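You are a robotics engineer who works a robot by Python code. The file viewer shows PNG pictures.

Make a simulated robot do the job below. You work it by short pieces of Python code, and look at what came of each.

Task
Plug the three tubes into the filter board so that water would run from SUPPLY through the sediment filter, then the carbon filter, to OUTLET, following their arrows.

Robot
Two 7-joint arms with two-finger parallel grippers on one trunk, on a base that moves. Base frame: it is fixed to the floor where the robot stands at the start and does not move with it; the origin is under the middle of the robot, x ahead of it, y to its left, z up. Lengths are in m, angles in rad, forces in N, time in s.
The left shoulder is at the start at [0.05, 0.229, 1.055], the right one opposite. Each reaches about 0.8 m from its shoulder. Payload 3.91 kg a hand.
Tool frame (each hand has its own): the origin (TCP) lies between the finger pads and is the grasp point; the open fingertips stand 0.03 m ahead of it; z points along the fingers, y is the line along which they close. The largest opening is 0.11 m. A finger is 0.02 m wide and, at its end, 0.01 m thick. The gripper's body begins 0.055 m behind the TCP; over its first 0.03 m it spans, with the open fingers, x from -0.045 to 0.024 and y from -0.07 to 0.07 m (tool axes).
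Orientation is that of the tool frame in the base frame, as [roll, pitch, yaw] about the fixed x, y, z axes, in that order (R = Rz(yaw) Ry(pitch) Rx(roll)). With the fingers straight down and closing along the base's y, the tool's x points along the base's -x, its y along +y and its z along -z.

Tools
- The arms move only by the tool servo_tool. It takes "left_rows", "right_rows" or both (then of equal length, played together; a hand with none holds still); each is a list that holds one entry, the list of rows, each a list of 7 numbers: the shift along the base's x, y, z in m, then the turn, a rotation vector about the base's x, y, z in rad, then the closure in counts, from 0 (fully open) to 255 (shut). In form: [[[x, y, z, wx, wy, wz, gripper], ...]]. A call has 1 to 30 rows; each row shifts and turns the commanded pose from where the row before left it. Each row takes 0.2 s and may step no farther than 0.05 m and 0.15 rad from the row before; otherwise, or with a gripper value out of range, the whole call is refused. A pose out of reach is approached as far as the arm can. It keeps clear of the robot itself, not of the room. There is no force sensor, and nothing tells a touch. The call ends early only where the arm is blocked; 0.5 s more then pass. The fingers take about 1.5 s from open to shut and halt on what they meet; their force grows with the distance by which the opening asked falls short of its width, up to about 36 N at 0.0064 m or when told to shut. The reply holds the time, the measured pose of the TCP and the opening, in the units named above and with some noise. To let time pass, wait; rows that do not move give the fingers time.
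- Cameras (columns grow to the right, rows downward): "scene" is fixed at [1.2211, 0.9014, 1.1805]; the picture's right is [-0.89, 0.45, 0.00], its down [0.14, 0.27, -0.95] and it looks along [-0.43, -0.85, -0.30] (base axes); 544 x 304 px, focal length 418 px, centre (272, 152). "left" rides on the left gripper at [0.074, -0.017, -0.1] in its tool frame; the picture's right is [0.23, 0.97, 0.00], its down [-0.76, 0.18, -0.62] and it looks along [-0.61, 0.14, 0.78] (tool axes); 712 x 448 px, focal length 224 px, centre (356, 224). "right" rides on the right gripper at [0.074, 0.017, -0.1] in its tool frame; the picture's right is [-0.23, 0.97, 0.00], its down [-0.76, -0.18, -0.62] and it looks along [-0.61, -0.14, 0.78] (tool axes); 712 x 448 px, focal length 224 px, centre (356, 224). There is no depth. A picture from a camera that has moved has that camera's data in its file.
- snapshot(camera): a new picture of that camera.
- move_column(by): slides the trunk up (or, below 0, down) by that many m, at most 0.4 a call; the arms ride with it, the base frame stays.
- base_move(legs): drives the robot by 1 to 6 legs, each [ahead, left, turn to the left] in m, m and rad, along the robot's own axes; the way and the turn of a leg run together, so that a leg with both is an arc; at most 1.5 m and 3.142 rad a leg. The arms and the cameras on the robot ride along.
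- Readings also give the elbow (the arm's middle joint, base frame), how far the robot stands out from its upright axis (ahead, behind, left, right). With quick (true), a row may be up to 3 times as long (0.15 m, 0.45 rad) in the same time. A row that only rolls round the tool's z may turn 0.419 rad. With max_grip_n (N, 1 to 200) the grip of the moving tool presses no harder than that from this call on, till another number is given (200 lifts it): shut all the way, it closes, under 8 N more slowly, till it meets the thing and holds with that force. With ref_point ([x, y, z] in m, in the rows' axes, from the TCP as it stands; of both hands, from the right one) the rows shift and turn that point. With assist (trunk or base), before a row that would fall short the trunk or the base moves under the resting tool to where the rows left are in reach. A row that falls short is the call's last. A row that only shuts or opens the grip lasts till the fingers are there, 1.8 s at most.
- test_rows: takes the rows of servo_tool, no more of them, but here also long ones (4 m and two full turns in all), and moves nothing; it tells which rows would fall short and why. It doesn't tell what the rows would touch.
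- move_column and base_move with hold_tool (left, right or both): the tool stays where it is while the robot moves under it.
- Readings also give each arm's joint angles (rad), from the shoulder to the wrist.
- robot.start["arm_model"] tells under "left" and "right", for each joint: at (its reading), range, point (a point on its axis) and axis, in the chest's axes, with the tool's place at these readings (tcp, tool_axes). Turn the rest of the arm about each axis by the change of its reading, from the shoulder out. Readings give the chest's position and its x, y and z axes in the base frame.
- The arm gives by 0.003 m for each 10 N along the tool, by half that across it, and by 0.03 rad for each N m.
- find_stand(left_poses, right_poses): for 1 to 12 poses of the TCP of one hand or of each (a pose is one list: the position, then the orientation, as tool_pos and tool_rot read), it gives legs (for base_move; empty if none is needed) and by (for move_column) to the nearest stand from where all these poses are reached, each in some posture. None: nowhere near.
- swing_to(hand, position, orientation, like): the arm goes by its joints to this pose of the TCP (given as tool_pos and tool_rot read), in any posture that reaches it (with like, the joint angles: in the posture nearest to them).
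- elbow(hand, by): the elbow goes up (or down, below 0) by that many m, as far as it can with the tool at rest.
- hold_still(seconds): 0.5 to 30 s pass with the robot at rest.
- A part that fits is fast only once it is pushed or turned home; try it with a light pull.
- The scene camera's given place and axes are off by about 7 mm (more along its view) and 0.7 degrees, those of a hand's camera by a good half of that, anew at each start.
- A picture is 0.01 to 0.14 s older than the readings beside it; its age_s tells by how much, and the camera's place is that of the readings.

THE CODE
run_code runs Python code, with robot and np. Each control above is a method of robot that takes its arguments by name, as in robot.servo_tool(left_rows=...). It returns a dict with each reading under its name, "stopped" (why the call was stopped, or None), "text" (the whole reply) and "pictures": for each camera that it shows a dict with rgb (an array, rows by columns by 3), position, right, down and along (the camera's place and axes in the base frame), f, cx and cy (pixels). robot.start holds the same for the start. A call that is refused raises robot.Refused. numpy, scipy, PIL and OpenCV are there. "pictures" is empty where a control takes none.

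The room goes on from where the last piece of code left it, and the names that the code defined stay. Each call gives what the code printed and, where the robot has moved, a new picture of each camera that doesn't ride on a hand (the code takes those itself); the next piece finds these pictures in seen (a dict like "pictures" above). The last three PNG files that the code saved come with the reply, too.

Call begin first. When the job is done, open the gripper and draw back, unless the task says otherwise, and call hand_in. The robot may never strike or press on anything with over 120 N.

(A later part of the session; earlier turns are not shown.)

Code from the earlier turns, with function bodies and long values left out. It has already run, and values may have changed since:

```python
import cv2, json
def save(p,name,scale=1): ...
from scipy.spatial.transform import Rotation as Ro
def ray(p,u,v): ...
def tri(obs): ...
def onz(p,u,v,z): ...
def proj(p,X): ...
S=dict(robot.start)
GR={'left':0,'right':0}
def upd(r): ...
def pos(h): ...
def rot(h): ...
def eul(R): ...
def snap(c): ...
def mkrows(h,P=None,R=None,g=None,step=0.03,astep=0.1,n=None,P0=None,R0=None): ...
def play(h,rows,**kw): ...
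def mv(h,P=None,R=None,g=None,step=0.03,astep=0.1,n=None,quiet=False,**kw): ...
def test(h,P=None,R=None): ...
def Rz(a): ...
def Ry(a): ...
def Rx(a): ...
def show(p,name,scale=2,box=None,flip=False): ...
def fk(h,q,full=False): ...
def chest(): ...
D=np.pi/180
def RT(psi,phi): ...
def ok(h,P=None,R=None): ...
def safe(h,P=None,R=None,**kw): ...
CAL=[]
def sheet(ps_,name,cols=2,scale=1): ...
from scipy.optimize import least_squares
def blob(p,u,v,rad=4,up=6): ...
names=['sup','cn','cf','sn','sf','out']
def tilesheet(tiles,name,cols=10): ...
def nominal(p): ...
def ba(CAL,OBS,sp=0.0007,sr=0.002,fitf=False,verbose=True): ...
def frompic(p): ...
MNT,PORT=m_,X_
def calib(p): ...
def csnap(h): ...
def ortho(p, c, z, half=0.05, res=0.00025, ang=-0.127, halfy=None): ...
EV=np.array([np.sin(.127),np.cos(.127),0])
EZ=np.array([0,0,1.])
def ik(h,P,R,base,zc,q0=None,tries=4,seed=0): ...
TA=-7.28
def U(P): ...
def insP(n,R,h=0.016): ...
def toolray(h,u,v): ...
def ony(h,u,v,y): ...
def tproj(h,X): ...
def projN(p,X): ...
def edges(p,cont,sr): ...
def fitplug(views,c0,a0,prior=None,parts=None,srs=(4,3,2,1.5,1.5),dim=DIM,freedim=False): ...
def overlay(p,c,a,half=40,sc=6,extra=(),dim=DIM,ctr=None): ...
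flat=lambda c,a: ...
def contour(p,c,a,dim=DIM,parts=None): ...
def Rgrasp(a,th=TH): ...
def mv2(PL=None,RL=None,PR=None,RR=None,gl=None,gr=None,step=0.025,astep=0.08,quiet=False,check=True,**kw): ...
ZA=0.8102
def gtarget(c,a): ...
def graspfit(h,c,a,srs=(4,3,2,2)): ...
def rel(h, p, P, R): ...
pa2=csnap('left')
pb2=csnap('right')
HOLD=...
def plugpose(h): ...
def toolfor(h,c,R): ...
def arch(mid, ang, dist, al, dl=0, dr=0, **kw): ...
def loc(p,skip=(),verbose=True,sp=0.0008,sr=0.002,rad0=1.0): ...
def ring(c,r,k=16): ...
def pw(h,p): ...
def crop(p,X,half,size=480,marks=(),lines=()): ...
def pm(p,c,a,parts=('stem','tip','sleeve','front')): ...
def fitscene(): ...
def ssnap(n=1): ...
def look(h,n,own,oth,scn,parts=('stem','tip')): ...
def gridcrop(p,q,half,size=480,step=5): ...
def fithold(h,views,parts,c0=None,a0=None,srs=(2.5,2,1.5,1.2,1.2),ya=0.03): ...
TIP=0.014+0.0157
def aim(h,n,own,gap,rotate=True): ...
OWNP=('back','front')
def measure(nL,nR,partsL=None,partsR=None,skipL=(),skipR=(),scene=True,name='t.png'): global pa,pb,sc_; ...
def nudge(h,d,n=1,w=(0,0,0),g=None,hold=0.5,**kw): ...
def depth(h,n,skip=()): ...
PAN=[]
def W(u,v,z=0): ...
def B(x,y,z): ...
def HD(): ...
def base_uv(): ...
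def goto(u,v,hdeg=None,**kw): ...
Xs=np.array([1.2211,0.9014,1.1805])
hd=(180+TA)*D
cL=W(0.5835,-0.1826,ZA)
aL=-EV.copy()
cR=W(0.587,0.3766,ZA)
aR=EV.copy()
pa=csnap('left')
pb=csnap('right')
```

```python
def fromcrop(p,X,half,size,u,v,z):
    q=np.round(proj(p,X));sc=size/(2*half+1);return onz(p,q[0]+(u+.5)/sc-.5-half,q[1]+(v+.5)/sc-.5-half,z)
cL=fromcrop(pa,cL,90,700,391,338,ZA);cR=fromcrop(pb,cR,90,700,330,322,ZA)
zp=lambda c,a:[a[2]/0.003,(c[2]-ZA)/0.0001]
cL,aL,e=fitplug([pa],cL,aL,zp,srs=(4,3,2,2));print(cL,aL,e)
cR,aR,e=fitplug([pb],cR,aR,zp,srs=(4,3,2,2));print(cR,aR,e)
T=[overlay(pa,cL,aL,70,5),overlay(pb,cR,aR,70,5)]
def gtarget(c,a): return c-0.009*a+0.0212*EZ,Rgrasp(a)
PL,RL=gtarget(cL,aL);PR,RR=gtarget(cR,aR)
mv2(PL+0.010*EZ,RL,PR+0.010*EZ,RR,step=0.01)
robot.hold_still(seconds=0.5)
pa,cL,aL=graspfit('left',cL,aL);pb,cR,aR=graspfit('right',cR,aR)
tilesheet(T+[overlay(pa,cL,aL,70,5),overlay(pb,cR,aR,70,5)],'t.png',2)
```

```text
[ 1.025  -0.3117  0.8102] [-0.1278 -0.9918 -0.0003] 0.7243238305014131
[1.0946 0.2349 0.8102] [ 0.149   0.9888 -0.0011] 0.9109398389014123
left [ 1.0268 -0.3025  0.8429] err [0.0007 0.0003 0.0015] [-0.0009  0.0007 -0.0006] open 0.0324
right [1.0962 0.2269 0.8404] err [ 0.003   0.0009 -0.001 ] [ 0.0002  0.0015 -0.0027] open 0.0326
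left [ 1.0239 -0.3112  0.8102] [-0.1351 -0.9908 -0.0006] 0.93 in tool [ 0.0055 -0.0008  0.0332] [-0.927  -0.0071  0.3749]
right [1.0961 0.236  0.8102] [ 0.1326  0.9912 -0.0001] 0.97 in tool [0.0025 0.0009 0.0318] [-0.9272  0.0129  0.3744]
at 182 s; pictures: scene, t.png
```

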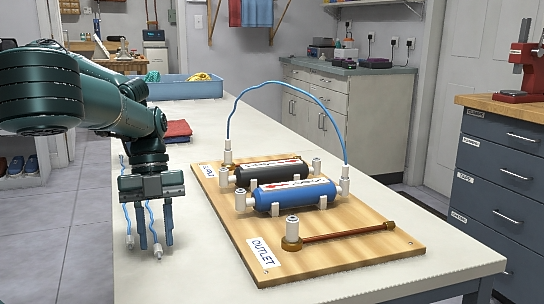

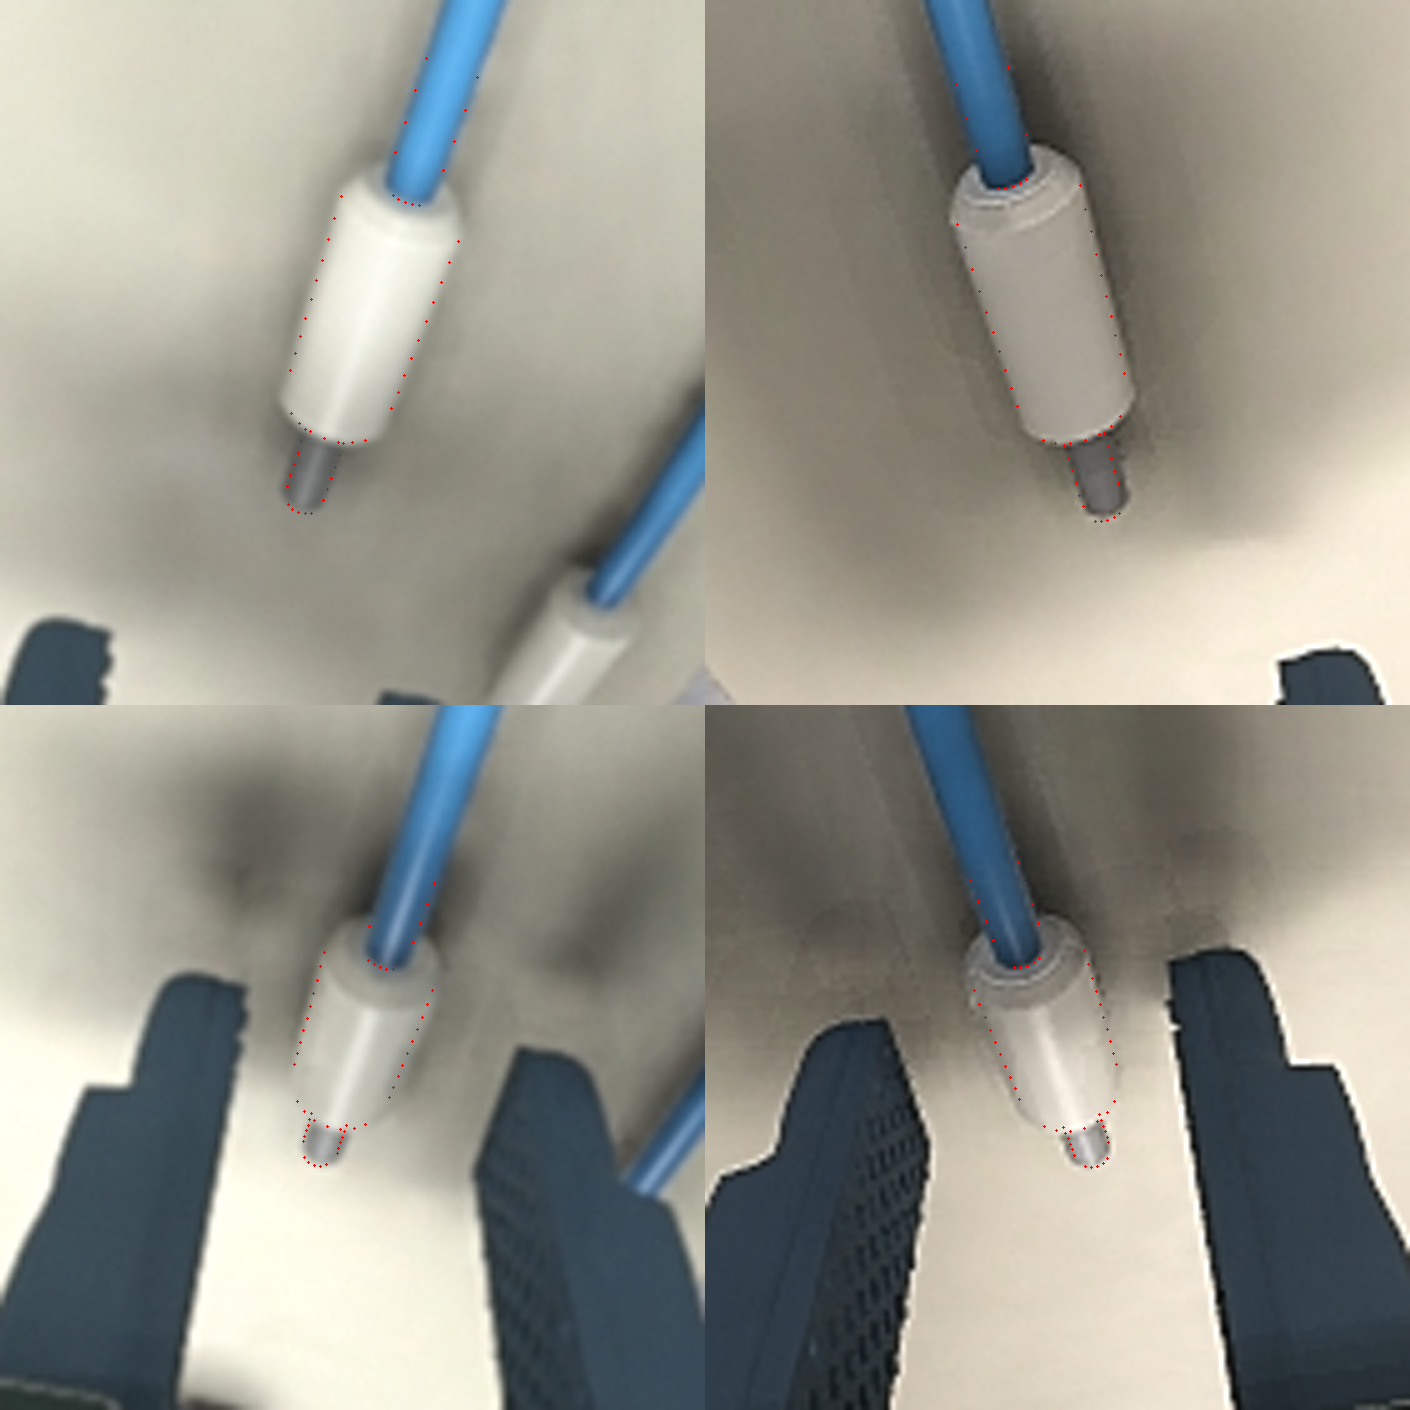

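```python
def finishgrasp():
    global pa,pb,cL,aL,cR,aR,pa2,pb2
    PL,RL=rel('left',pa,*gtarget(cL,aL));PR,RR=rel('right',pb,*gtarget(cR,aR))
    mv2(PL,RL,PR,RR,step=0.004)
    robot.hold_still(seconds=0.5)
    pa,cL,aL=graspfit('left',cL,aL);pb,cR,aR=graspfit('right',cR,aR)
    for h,p,c,a in(('left',pa,cL,aL),('right',pb,cR,aR)):
        ct=p['tR'].T@(c-p['tp']);at=p['tR'].T@a;ct[1]=0.0003 if h=='left' else -0.0003;at[1]=0;HOLD[h]=(ct,at/np.linalg.norm(at))
    T=[overlay(pa,cL,aL,70,5),overlay(pb,cR,aR,70,5)]
    z=[0,0,0,0,0,0]
    for g in (205,220,255):
        upd(robot.servo_tool(left_rows=[[z+[g]]],right_rows=[[z+[g]]]))
    GR.update(left=255,right=255)
    upd(robot.hold_still(seconds=0.5))
    print(S['left_opening'],S['right_opening'],pos('left'),pos('right'))
    pa2=csnap('left');pb2=csnap('right')
    T+=[overlay(pa2,cL,aL,70,5),overlay(pb2,cR,aR,70,5)]
    tilesheet(T,'t.png',2)
finishgrasp()
```

```text
left [ 1.0248 -0.3012  0.8319] err [-0.0015 -0.0004  0.0006] [ 0.0006 -0.0007  0.0023] open 0.0322
right [1.0927 0.2262 0.8303] err [-0.0029 -0.0014 -0.0009] [-0.0008 -0.0008  0.0031] open 0.0326
left [ 1.0238 -0.3111  0.8102] [-0.1305 -0.9914  0.    ] 0.81 in tool [-0.0003  0.0008  0.0231] [-0.9275  0.0057  0.3738]
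right [1.0949 0.2338 0.8102] [ 0.1432  0.9897 -0.0012] 0.91 in tool [ 0.0005 -0.0008  0.0217] [-0.9263 -0.0075  0.3768]
0.0135 0.0134 [ 1.025  -0.3007  0.8319] [1.0932 0.2263 0.8304]
at 186 s; pictures: scene, t.png
```

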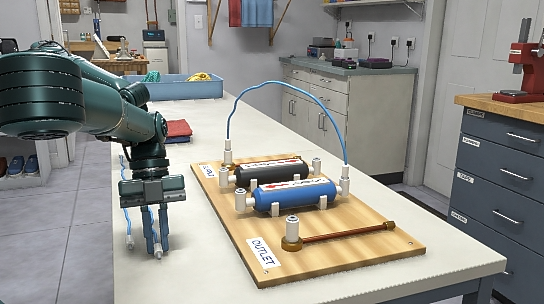

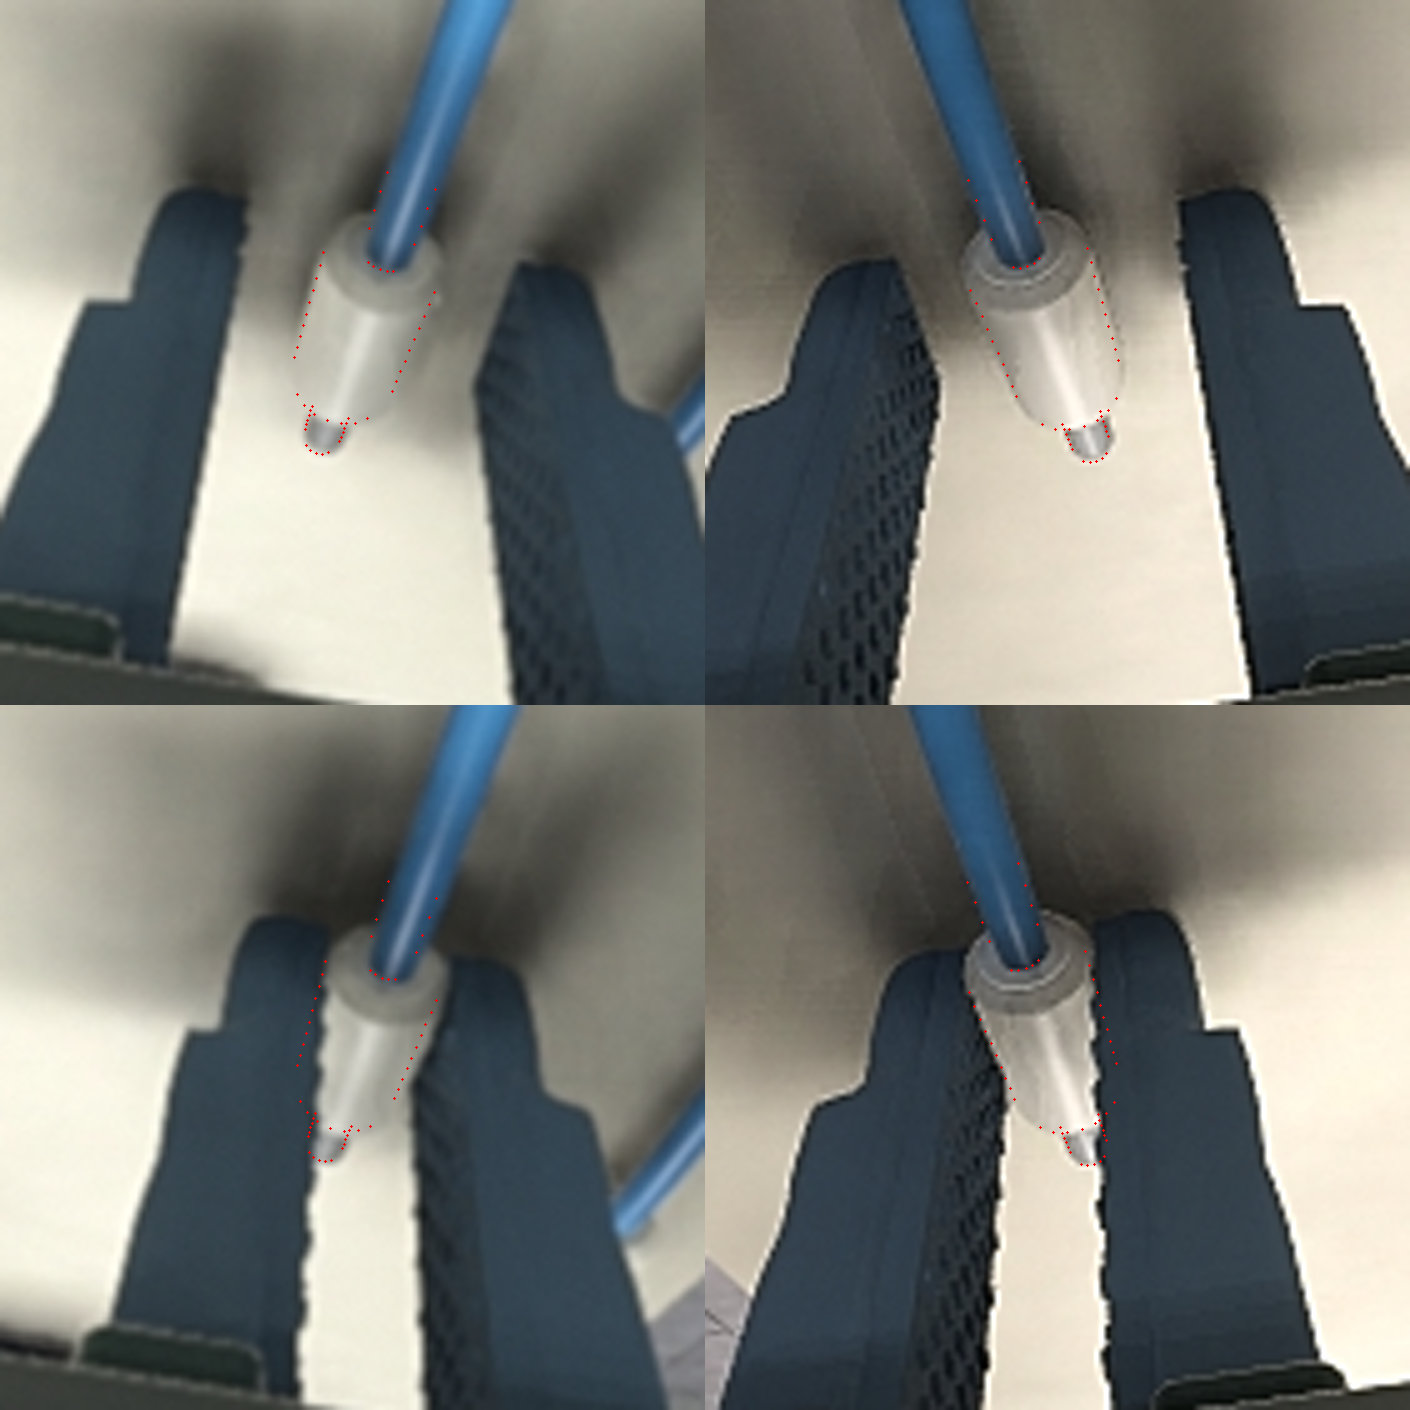

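```python
TL=[];TR=[]
def gripview():
    global pa,pb
    pa=csnap('left');pb=csnap('right');TL.append(gridcrop(pa,[356,196],32,300));TR.append(gridcrop(pb,[356,196],32,300))
def gripsheet(): tilesheet(TL+TR,'u.png',len(TL))
(c1,_),(c2,_)=plugpose('left'),plugpose('right');mid=(c1+c2)/2;d0=np.linalg.norm(c1-c2);an=np.degrees(np.arctan2(*(c1-c2)[1::-1]));print(mid,U(mid),d0,an)
for args in [(mid+0.03*EZ,an,d0-0.004,0),(W(0.587,0.11,0.90),an,d0-0.025,25),(W(0.585,0.15,0.94),an,d0-0.085,52),(W(0.57,0.19,0.96),an,0.40,75),(W(0.55,0.22,0.96),-90+TA,0.32,90)]:
    if not arch(*args,step=0.015,quiet=True): break
    gripview()
gripsheet()
print(S['left_joint angles'],S['right_joint angles'],S['left_opening'],S['right_opening'])
```

```text
[ 1.0593 -0.0379  0.8103] [0.588  0.0966] 0.548084150443635 -97.3868501481057
[1.538, 1.03, -1.566, 1.632, -0.457, 1.002, -1.337] [1.477, 1.086, -1.485, 1.539, -0.468, 1.159, -1.393] 0.0135 0.0134
at 195 s; pictures: scene, u.png
```

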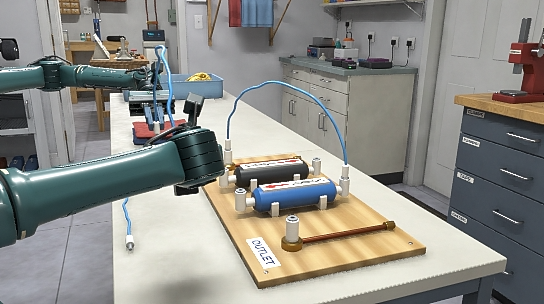

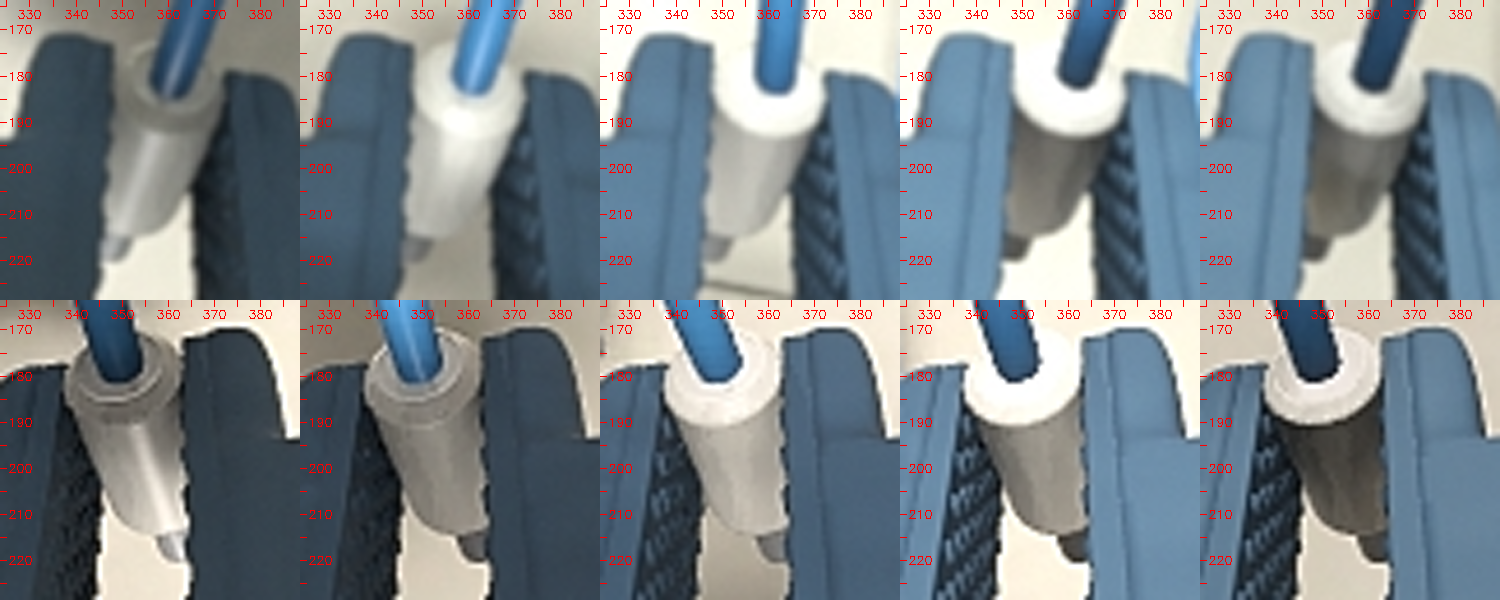

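```python
TL=[];TR=[]
midC=(PORT['sf']+PORT['cf'])/2;an=-90+TA
for args in [(W(0.52,0.232,0.96),an,0.23,90,15,-15),(W(0.47,0.232,0.95),an,0.17,90,25,-25),(midC+0.06*EZ,an,0.14,90,32,-32),(midC+0.038*EZ,an,0.14,90,32,-32)]:
    if not arch(*args,step=0.012,astep=0.05,quiet=True): break
    gripview()
gripsheet()
print(S['left_joint angles'],S['right_joint angles'],S['left_opening'],S['right_opening'])
robot.hold_still(seconds=0.5)
pa=csnap('left');pb=csnap('right')
for p in(pa,pb):
    t=p['rgb'].copy()
    for n in names:
        q=proj(p,PORT[n]);cv2.circle(t,(int(round(q[0])),int(round(q[1]))),1,(255,0,0),-1)
    show({'rgb':t},p['cam'][0]+'.png')
```

```text
[1.604, 0.66, -1.82, 1.51, -0.778, 0.222, -0.799] [1.463, 0.817, -1.614, 1.47, -0.745, 0.435, -0.984] 0.0135 0.0134
at 203 s; pictures: scene, u.png, l.png, r.png
```

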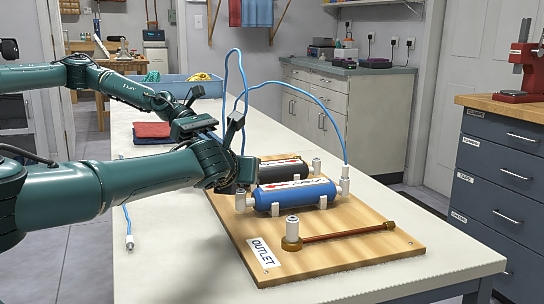

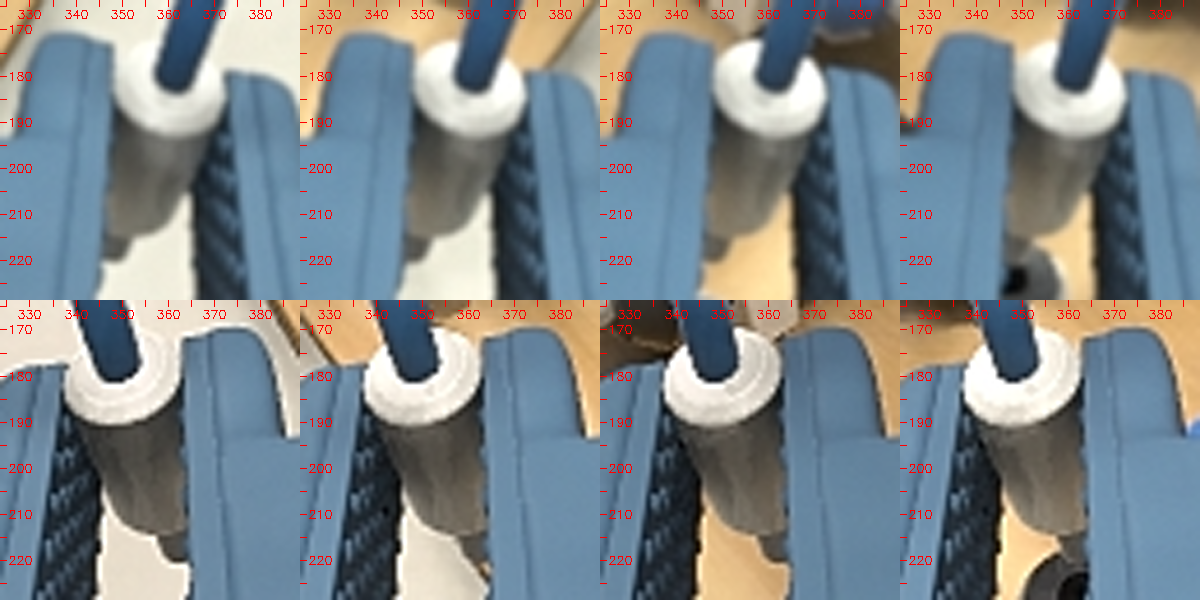

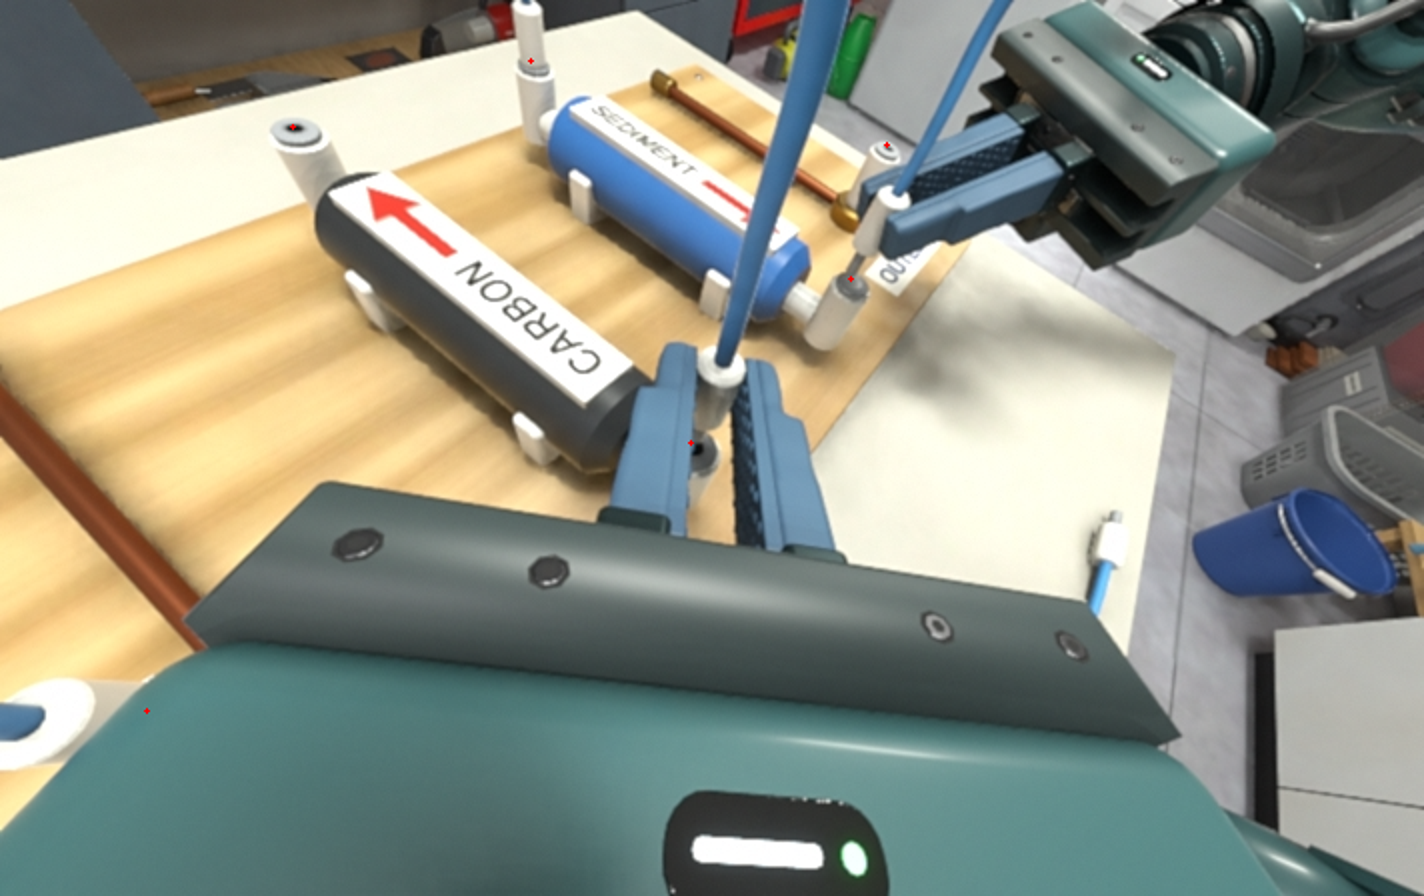

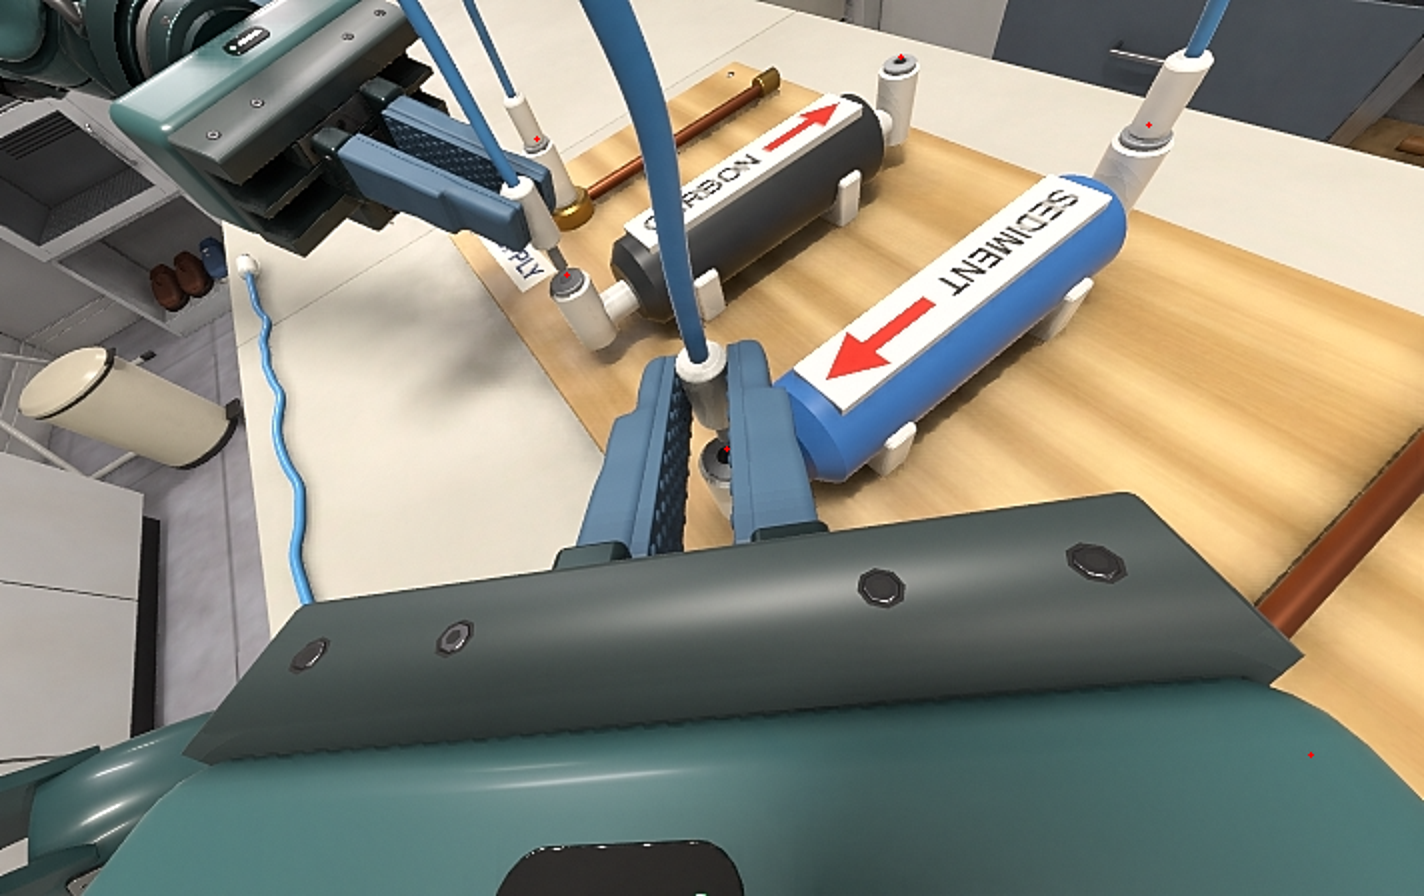

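```python
PD=dict(rh=0.0033,rc=0.0085,rb=0.0105,hc=0.003,hb=0.04)
def portcont(p,X,pd,plugged=False,hole=True):
    v=p['position']-X;w=np.r_[v[:2],0];dist=np.linalg.norm(w);w/=dist;n=np.cross(EZ,w);out=[]
    def arc(lbl,r,z,t0,t1,k):
        th=np.linspace(t0,t1,k)[:,None];out.append((lbl,X+z*EZ+r*(np.cos(th)*w+np.sin(th)*n),-np.sin(th)*w+np.cos(th)*n))
    if not plugged:
        if hole: arc('hole',pd['rh'],0,0,2*np.pi*11/12,12)
        arc('colfar',pd['rc'],0,np.pi-1.3,np.pi+1.3,10)
    arc('colbot',pd['rc'],-pd['hc'],-1.2,1.2,10)
    r=pd['rb'];ca=min(r/dist,0.9);sa=np.sqrt(1-ca*ca)
    for sg in(1,-1):
        ss=np.linspace(-0.006,-0.02,8);out.append(('body',X+ss[:,None]*EZ+r*(ca*w+sg*sa*n),np.tile(EZ,(8,1))))
    return out
sel=[(1,'cn'),(10,'cf'),(8,'sf'),(4,'out'),(12,'sup'),(11,'cf'),(7,'sf'),(2,'sf')]
keys=['rh','rc','rb','hc']
for sr in(2.5,2,1.5,1.2):
    E=[edges(CAL[i],portcont(CAL[i],PORT[n],PD),sr) for i,n in sel]
    def res(x):
        pd=dict(PD,**dict(zip(keys,x)))
        return np.concatenate([((projN(CAL[i],X)-q)*nn).sum(1)*w for (i,n),e in zip(sel,E) for (l,X,T),(q,nn,w) in zip(portcont(CAL[i],PORT[n],pd),e)])
    s=least_squares(res,[PD[k] for k in keys],x_scale=1e-3,loss='cauchy',f_scale=0.4);PD.update(zip(keys,s.x))
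print(PD,np.std(s.fun))
tilesheet([crop(CAL[i],PORT[n]-0.005*EZ,28,360,marks=[(np.vstack([X for l,X,T in portcont(CAL[i],PORT[n],PD)]),(255,0,0))]) for i,n in sel],'t.png',4)
```

```text
{'rh': np.float64(0.003337883863746369), 'rc': np.float64(0.008951611969549935), 'rb': np.float64(0.011037489180951526), 'hc': np.float64(0.0034871859537619937), 'hb': 0.04} 0.33994984297190944
at 203 s; pictures: t.png
```

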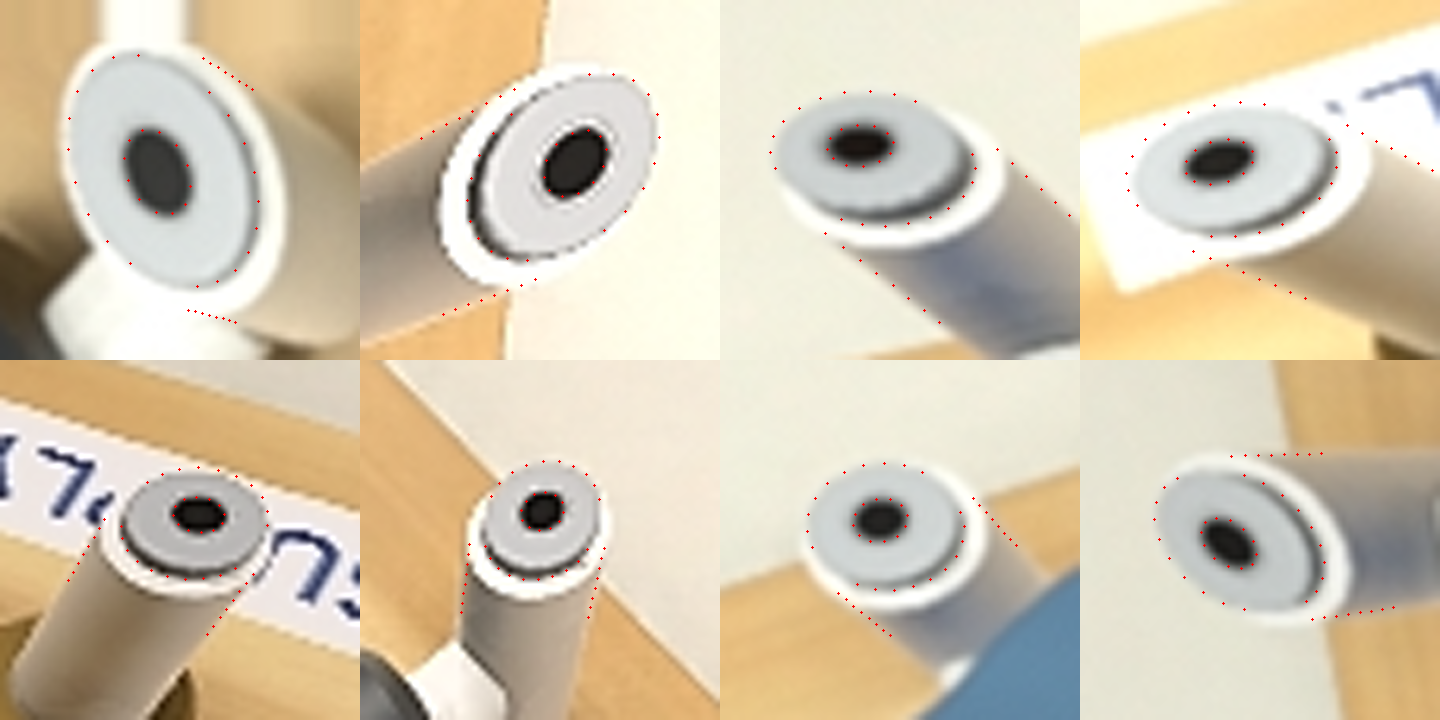

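```python
MASK={}
for h,polys in dict(left=[[(662,340),(699,343),(697,430),(689,538),(597,523),(637,385),(654,385)],[(743,355),(778,362),(786,412),(806,417),(838,558),(732,548),(728,410)],[(697,340),(747,355),(733,410),(715,443),(692,443)],
   [(326,479),(1088,595),(1183,738),(1290,896),(0,896),(0,830),(183,620)],[(715,350),(803,0),(855,0),(742,355)]],
   right=[[(677,352),(642,362),(634,410),(610,417),(577,551),(686,558),(695,410)],[(725,339),(763,339),(775,385),(793,387),(818,528),(732,548)],[(675,345),(728,339),(735,443),(712,443),(690,410)],
   [(300,600),(1138,489),(1306,655),(1424,790),(1424,896),(80,896),(180,752)]]).items():
    m=np.zeros((896,1424),np.uint8)
    for pl_ in polys: cv2.fillPoly(m,[np.array(pl_)],1)
    MASK[h]=cv2.dilate(m,np.ones((3,3),np.uint8))[::2,::2]>0
PLUGGED={'sup','sn'}
def loc2(p,use=None,srs=(3,2,1.5,1.2,1.2),sp=0.003,sr_=0.003,init=None,verbose=True):
    h=p['cam'];P0,R0=p['tp'].copy(),p['tR'].copy();q_=dict(p)
    def st(x):
        q_['tp']=P0+x[:3];q_['tR']=Ro.from_rotvec(x[3:]).as_matrix()@R0;calib(q_)
    x=np.zeros(6)
    if init is not None: x[:3]=init
    ns=[n for n in(use or names) if (PORT[n]-p['position'])@p['along']>0.06 and (lambda q:5<q[0]<707 and 5<q[1]<443)(proj(p,PORT[n]))]
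    for sr in srs:
        st(x);D_=[]
        for n in ns:
            ct=portcont(q_,PORT[n],PD,n in PLUGGED,hole=n not in PLUGGED)
            for (l,X,T),(q,nn,w) in zip(ct,edges(q_,ct,sr)):
                qi=np.clip(np.round(projN(q_,X)).astype(int),0,[711,447]);w=w*~MASK[h][qi[:,1],qi[:,0]]
                D_.append((X,q,nn,w))
        X,q,nn,w=[np.concatenate(a) for a in zip(*D_)]
        def res(x):
            st(x);r=((projN(q_,X)-q)*nn).sum(1)*w/0.4;r=np.sign(r)*np.sqrt(np.log1p(r*r))
            return np.r_[r,x[:3]/sp,x[3:]/sr_]
        s=least_squares(res,x,x_scale=1e-3);x=s.x
    st(x);p.update(q_);p['dx']=x
    if verbose: print('loc2',h,ns,x*1000,'rms',round(float(np.sqrt(np.sum(s.fun[:-6]**2)/np.sum(w>0))),2))
    return p
def holeinit(p,obs):
    def res(x):
        q=dict(p);q['position']=p['position']+x
        return np.concatenate([proj(q,PORT[n])-np.array(uv)/2+0.25 for n,uv in obs.items()]+[x/0.005])
    return least_squares(res,np.zeros(3),x_scale=1e-3).x
pa=csnap('left');pb=csnap('right')
iL=holeinit(pa,dict(cn=(293,128),out=(887,148),sf=(852,284),cf=(698,448)));iR=holeinit(pb,dict(cn=(901,61),cf=(567,278),sf=(725,456)));print(iL,iR)
loc2(pa,init=iL);loc2(pb,init=iR)
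def portsheet(ps_,name='u.png'):
    T=[]
    for p in ps_:
        t=[]
        for n in names:
            z=(PORT[n]-p['position'])@p['along'];q=proj(p,PORT[n])
            if z>0.06 and 5<q[0]<707 and 5<q[1]<260: t.append(crop(p,PORT[n]-0.005*EZ,int(0.022*224/z),280,marks=[(np.vstack([X for l,X,T in portcont(p,PORT[n],PD,n in PLUGGED)]),(255,0,0))]))
        T+=(t+[np.zeros((280,280,3),np.uint8)]*5)[:5]
    tilesheet(T,name,5)
portsheet([pa,pb])
ALLP=('stem','sleeve','front','back')
rL=fithold('left',[pa,pb],[('back','front'),ALLP+('tip',)],srs=(3,2.5,2,1.5,1.2));rR=fithold('right',[pb,pa],[('back','front'),ALLP+('tip',)],srs=(3,2.5,2,1.5,1.2))
print(HOLD)
T=[]
for r_,n,own,oth in((rL,'cf',pa,pb),(rR,'sf',pb,pa)):
    c,a=r_[:2];print((c+TIP*a-PORT[n])*1000)
    for p in(own,oth):
        z=(c-p['position'])@p['along'];T.append(crop(p,c+0.012*a,int(0.034*p['f']/z),600,marks=[pm(p,c,a,None),(ring(PORT[n],0.0033),(0,220,0))]))
tilesheet(T,'t.png',2)
```

```text
[-0.0027  0.0009 -0.    ] [-0.0017 -0.0013  0.001 ]
loc2 left ['sup', 'cn', 'cf', 'sn', 'sf', 'out'] [-2.3333  0.6167  0.4191  0.3559 -2.2221  0.7478] rms 0.6
loc2 right ['sup', 'cn', 'cf', 'sn', 'sf', 'out'] [-1.6488 -1.0789  0.9818  2.981   1.7742 -0.151 ] rms 0.61
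left c [0.8936 0.0506 0.9099] a [ 0.0246 -0.0105 -0.9996] e 0.71 tool [-0.0019  0.0009  0.0266] [-0.9332  0.0136  0.3592]
right c [0.9087 0.1854 0.9087] a [ 0.0297  0.0505 -0.9983] e 0.55 tool [-0.0015 -0.0002  0.0247] [-0.9446  0.0026  0.3282]
{'left': (array([-0.0003,  0.0003,  0.0231]), array([-0.9275,  0.    ,  0.3738])), 'right': (array([ 0.0005, -0.0003,  0.0217]), array([-0.9263,  0.    ,  0.3768]))}
[-1.4691  1.5749  6.7993]
[-3.8216 -0.9345  5.3865]
at 203 s; pictures: u.png, t.png
```

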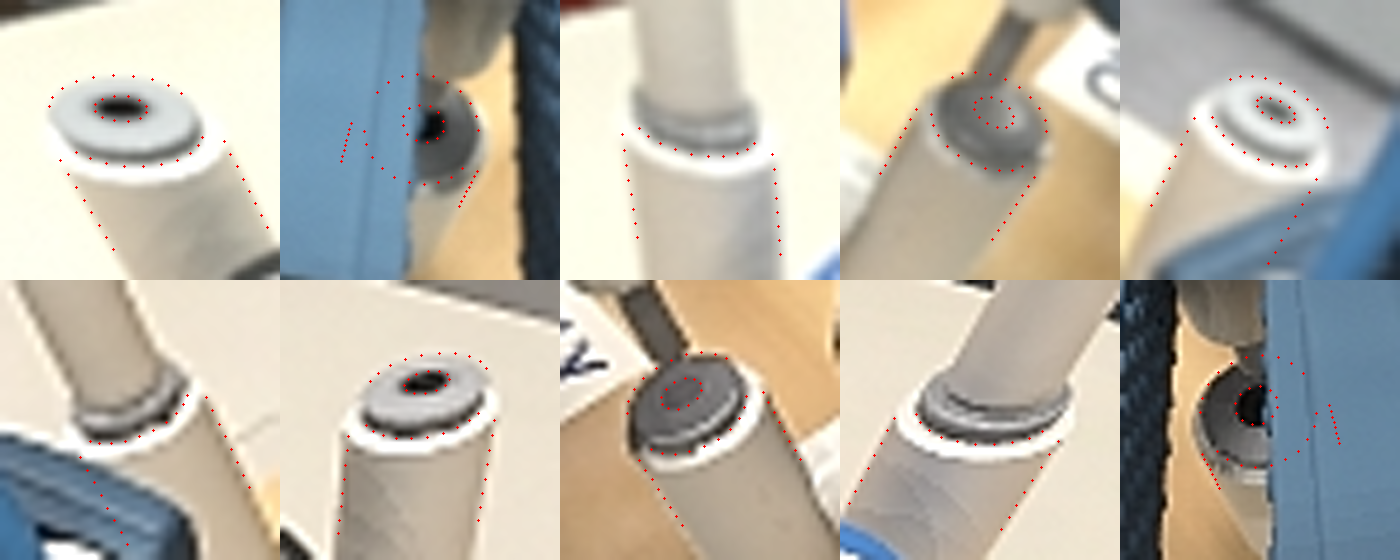

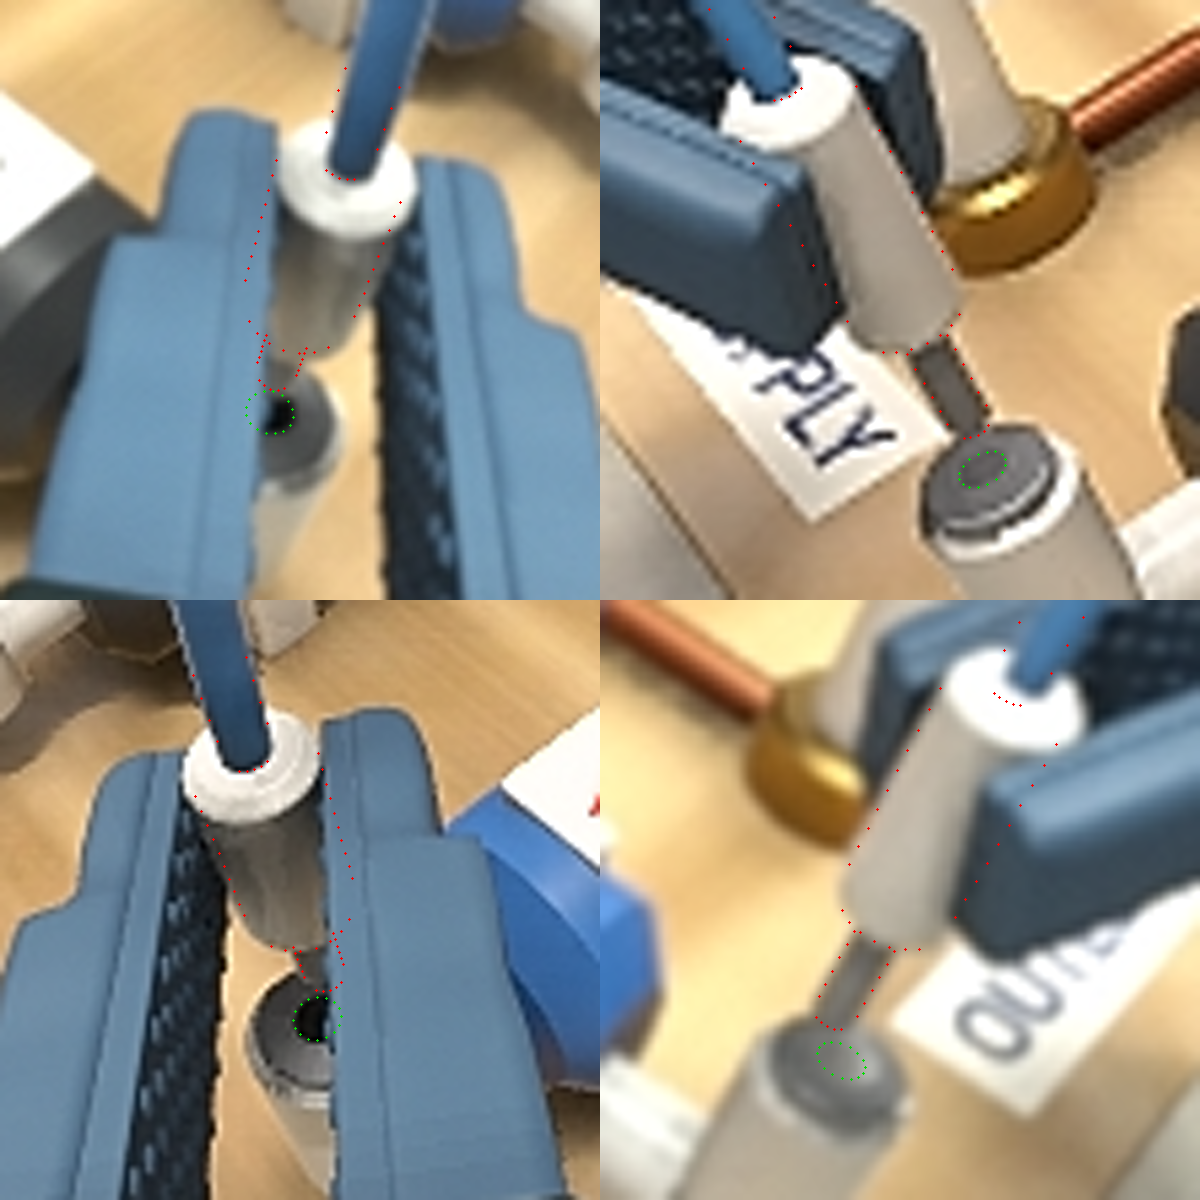

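```python
A0={h:HOLD[h][1].copy() for h in HOLD}
def fithold2(h,views,parts,c0=None,srs=(2.5,2,1.5,1.2,1.2),sa=0.008,freedim=False):
    own=views[0];c,a=pw(h,own)
    if c0 is not None: c=c0
    R=own['tR'];y0={'left':0.0005,'right':-0.0002}[h]
    c,a,e=fitplug(views,c,a,lambda c,a:np.r_[((R.T@(c-own['tp']))[1]-y0)/0.0006,(R.T@a-A0[h])/sa],parts=parts,srs=srs,freedim=freedim)
    ct,at=R.T@(c-own['tp']),R.T@a
    print(h,'c',c,'a',a,'e',round(e,2),'tool',ct,at)
    return c,a,ct,at
OTH=('stem','front','back','tip')
fithold2('left',[pa,pb],[OWNP,OTH],c0=rL[0],freedim=True);fithold2('right',[pb,pa],[OWNP,OTH],c0=rR[0],freedim=True)
rL=fithold2('left',[pa,pb],[OWNP,OTH],c0=rL[0]);rR=fithold2('right',[pb,pa],[OWNP,OTH],c0=rR[0])
HOLD['left']=rL[2:];HOLD['right']=rR[2:]
def pairsheet(nL,nR,hands=('left','right'),name='t.png'):
    T=[]
    for h,n,own,oth in(('left',nL,pa,pb),('right',nR,pb,pa)):
        if h not in hands: continue
        c,a=pw(h,own);print(h,'tip-port',(c+TIP*a-PORT[n])*1000,'axis',a,'open',S[h+'_opening'])
        for p in(own,oth):
            z=(c-p['position'])@p['along'];T.append(crop(p,c+0.014*a,int(0.034*p['f']/z),600,marks=[pm(p,c,a,None),(ring(PORT[n],0.0033),(0,220,0)),(ring(PORT[n],PD['rc']),(0,220,0))]))
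    tilesheet(T,name,2)
def both(verbose=False):
    global pa,pb
    ia,ib=pa.get('dx',np.zeros(6))[:3]*0.7,pb.get('dx',np.zeros(6))[:3]*0.7
    pa=loc2(csnap('left'),init=ia,verbose=verbose);pb=loc2(csnap('right'),init=ib,verbose=verbose)
pairsheet('cf','sf',name='u.png')
mv2(*aim('left','cf',pa,0.004,False),*aim('right','sf',pb,0.004,False),step=0.003)
robot.hold_still(seconds=0.5)
both(True);pairsheet('cf','sf')
```

```text
{'rs': np.float64(0.007874684570861462), 'hl': np.float64(0.013934660331973407), 'rt': np.float64(0.0030105473786107575), 'st': np.float64(0.015378140180680748)}
left c [0.8942 0.0507 0.9104] a [ 0.0108 -0.007  -0.9999] e 0.48 tool [-0.0016  0.0014  0.0262] [-0.93    0.0025  0.3675]
{'rs': np.float64(0.007201273813082036), 'hl': np.float64(0.014357868697003855), 'rt': np.float64(0.002868805486536392), 'st': np.float64(0.015410809141113205)}
right c [0.9093 0.1853 0.9095] a [ 0.0057  0.0105 -0.9999] e 0.33 tool [-0.0008 -0.0007  0.0242] [-0.9285 -0.0041  0.3714]
left c [0.8942 0.0507 0.91  ] a [ 0.0089 -0.0012 -1.    ] e 0.62 tool [-0.0019  0.0015  0.0264] [-0.9278  0.0032  0.3732]
right c [0.9093 0.1851 0.9096] a [ 0.0054  0.0046 -1.    ] e 0.69 tool [-0.0007 -0.0009  0.0243] [-0.9266 -0.0076  0.3759]
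left tip-port [-1.3585  1.9504  6.9234] axis [ 0.0089 -0.0012 -1.    ] open 0.0135
right tip-port [-3.9229 -2.6006  6.2291] axis [ 0.0054  0.0046 -1.    ] open 0.0134
left [0.9063 0.0276 0.9194] err [-0.0003  0.0013  0.0017] [ 0.0006  0.0011 -0.0021] open 0.0135
right [0.9277 0.2058 0.917 ] err [-0.0008 -0.0009  0.0007] [-0.0002 -0.0003 -0.0011] open 0.0134
loc2 left ['sup', 'cn', 'cf', 'sn', 'sf', 'out'] [-1.5718  0.2107 -0.147   1.7154  0.7173 -0.3229] rms 0.56
loc2 right ['sup', 'cn', 'cf', 'sn', 'sf', 'out'] [-1.2805 -0.4984  0.3033  3.0686  1.3002 -0.2634] rms 0.62
left tip-port [-0.6684 -0.0556  3.7802] axis [ 0.0069  0.0003 -1.    ] open 0.0135
right tip-port [-0.1074 -0.4274  3.7868] axis [ 0.0051  0.0039 -1.    ] open 0.0134
at 204 s; pictures: scene, u.png, t.png
```

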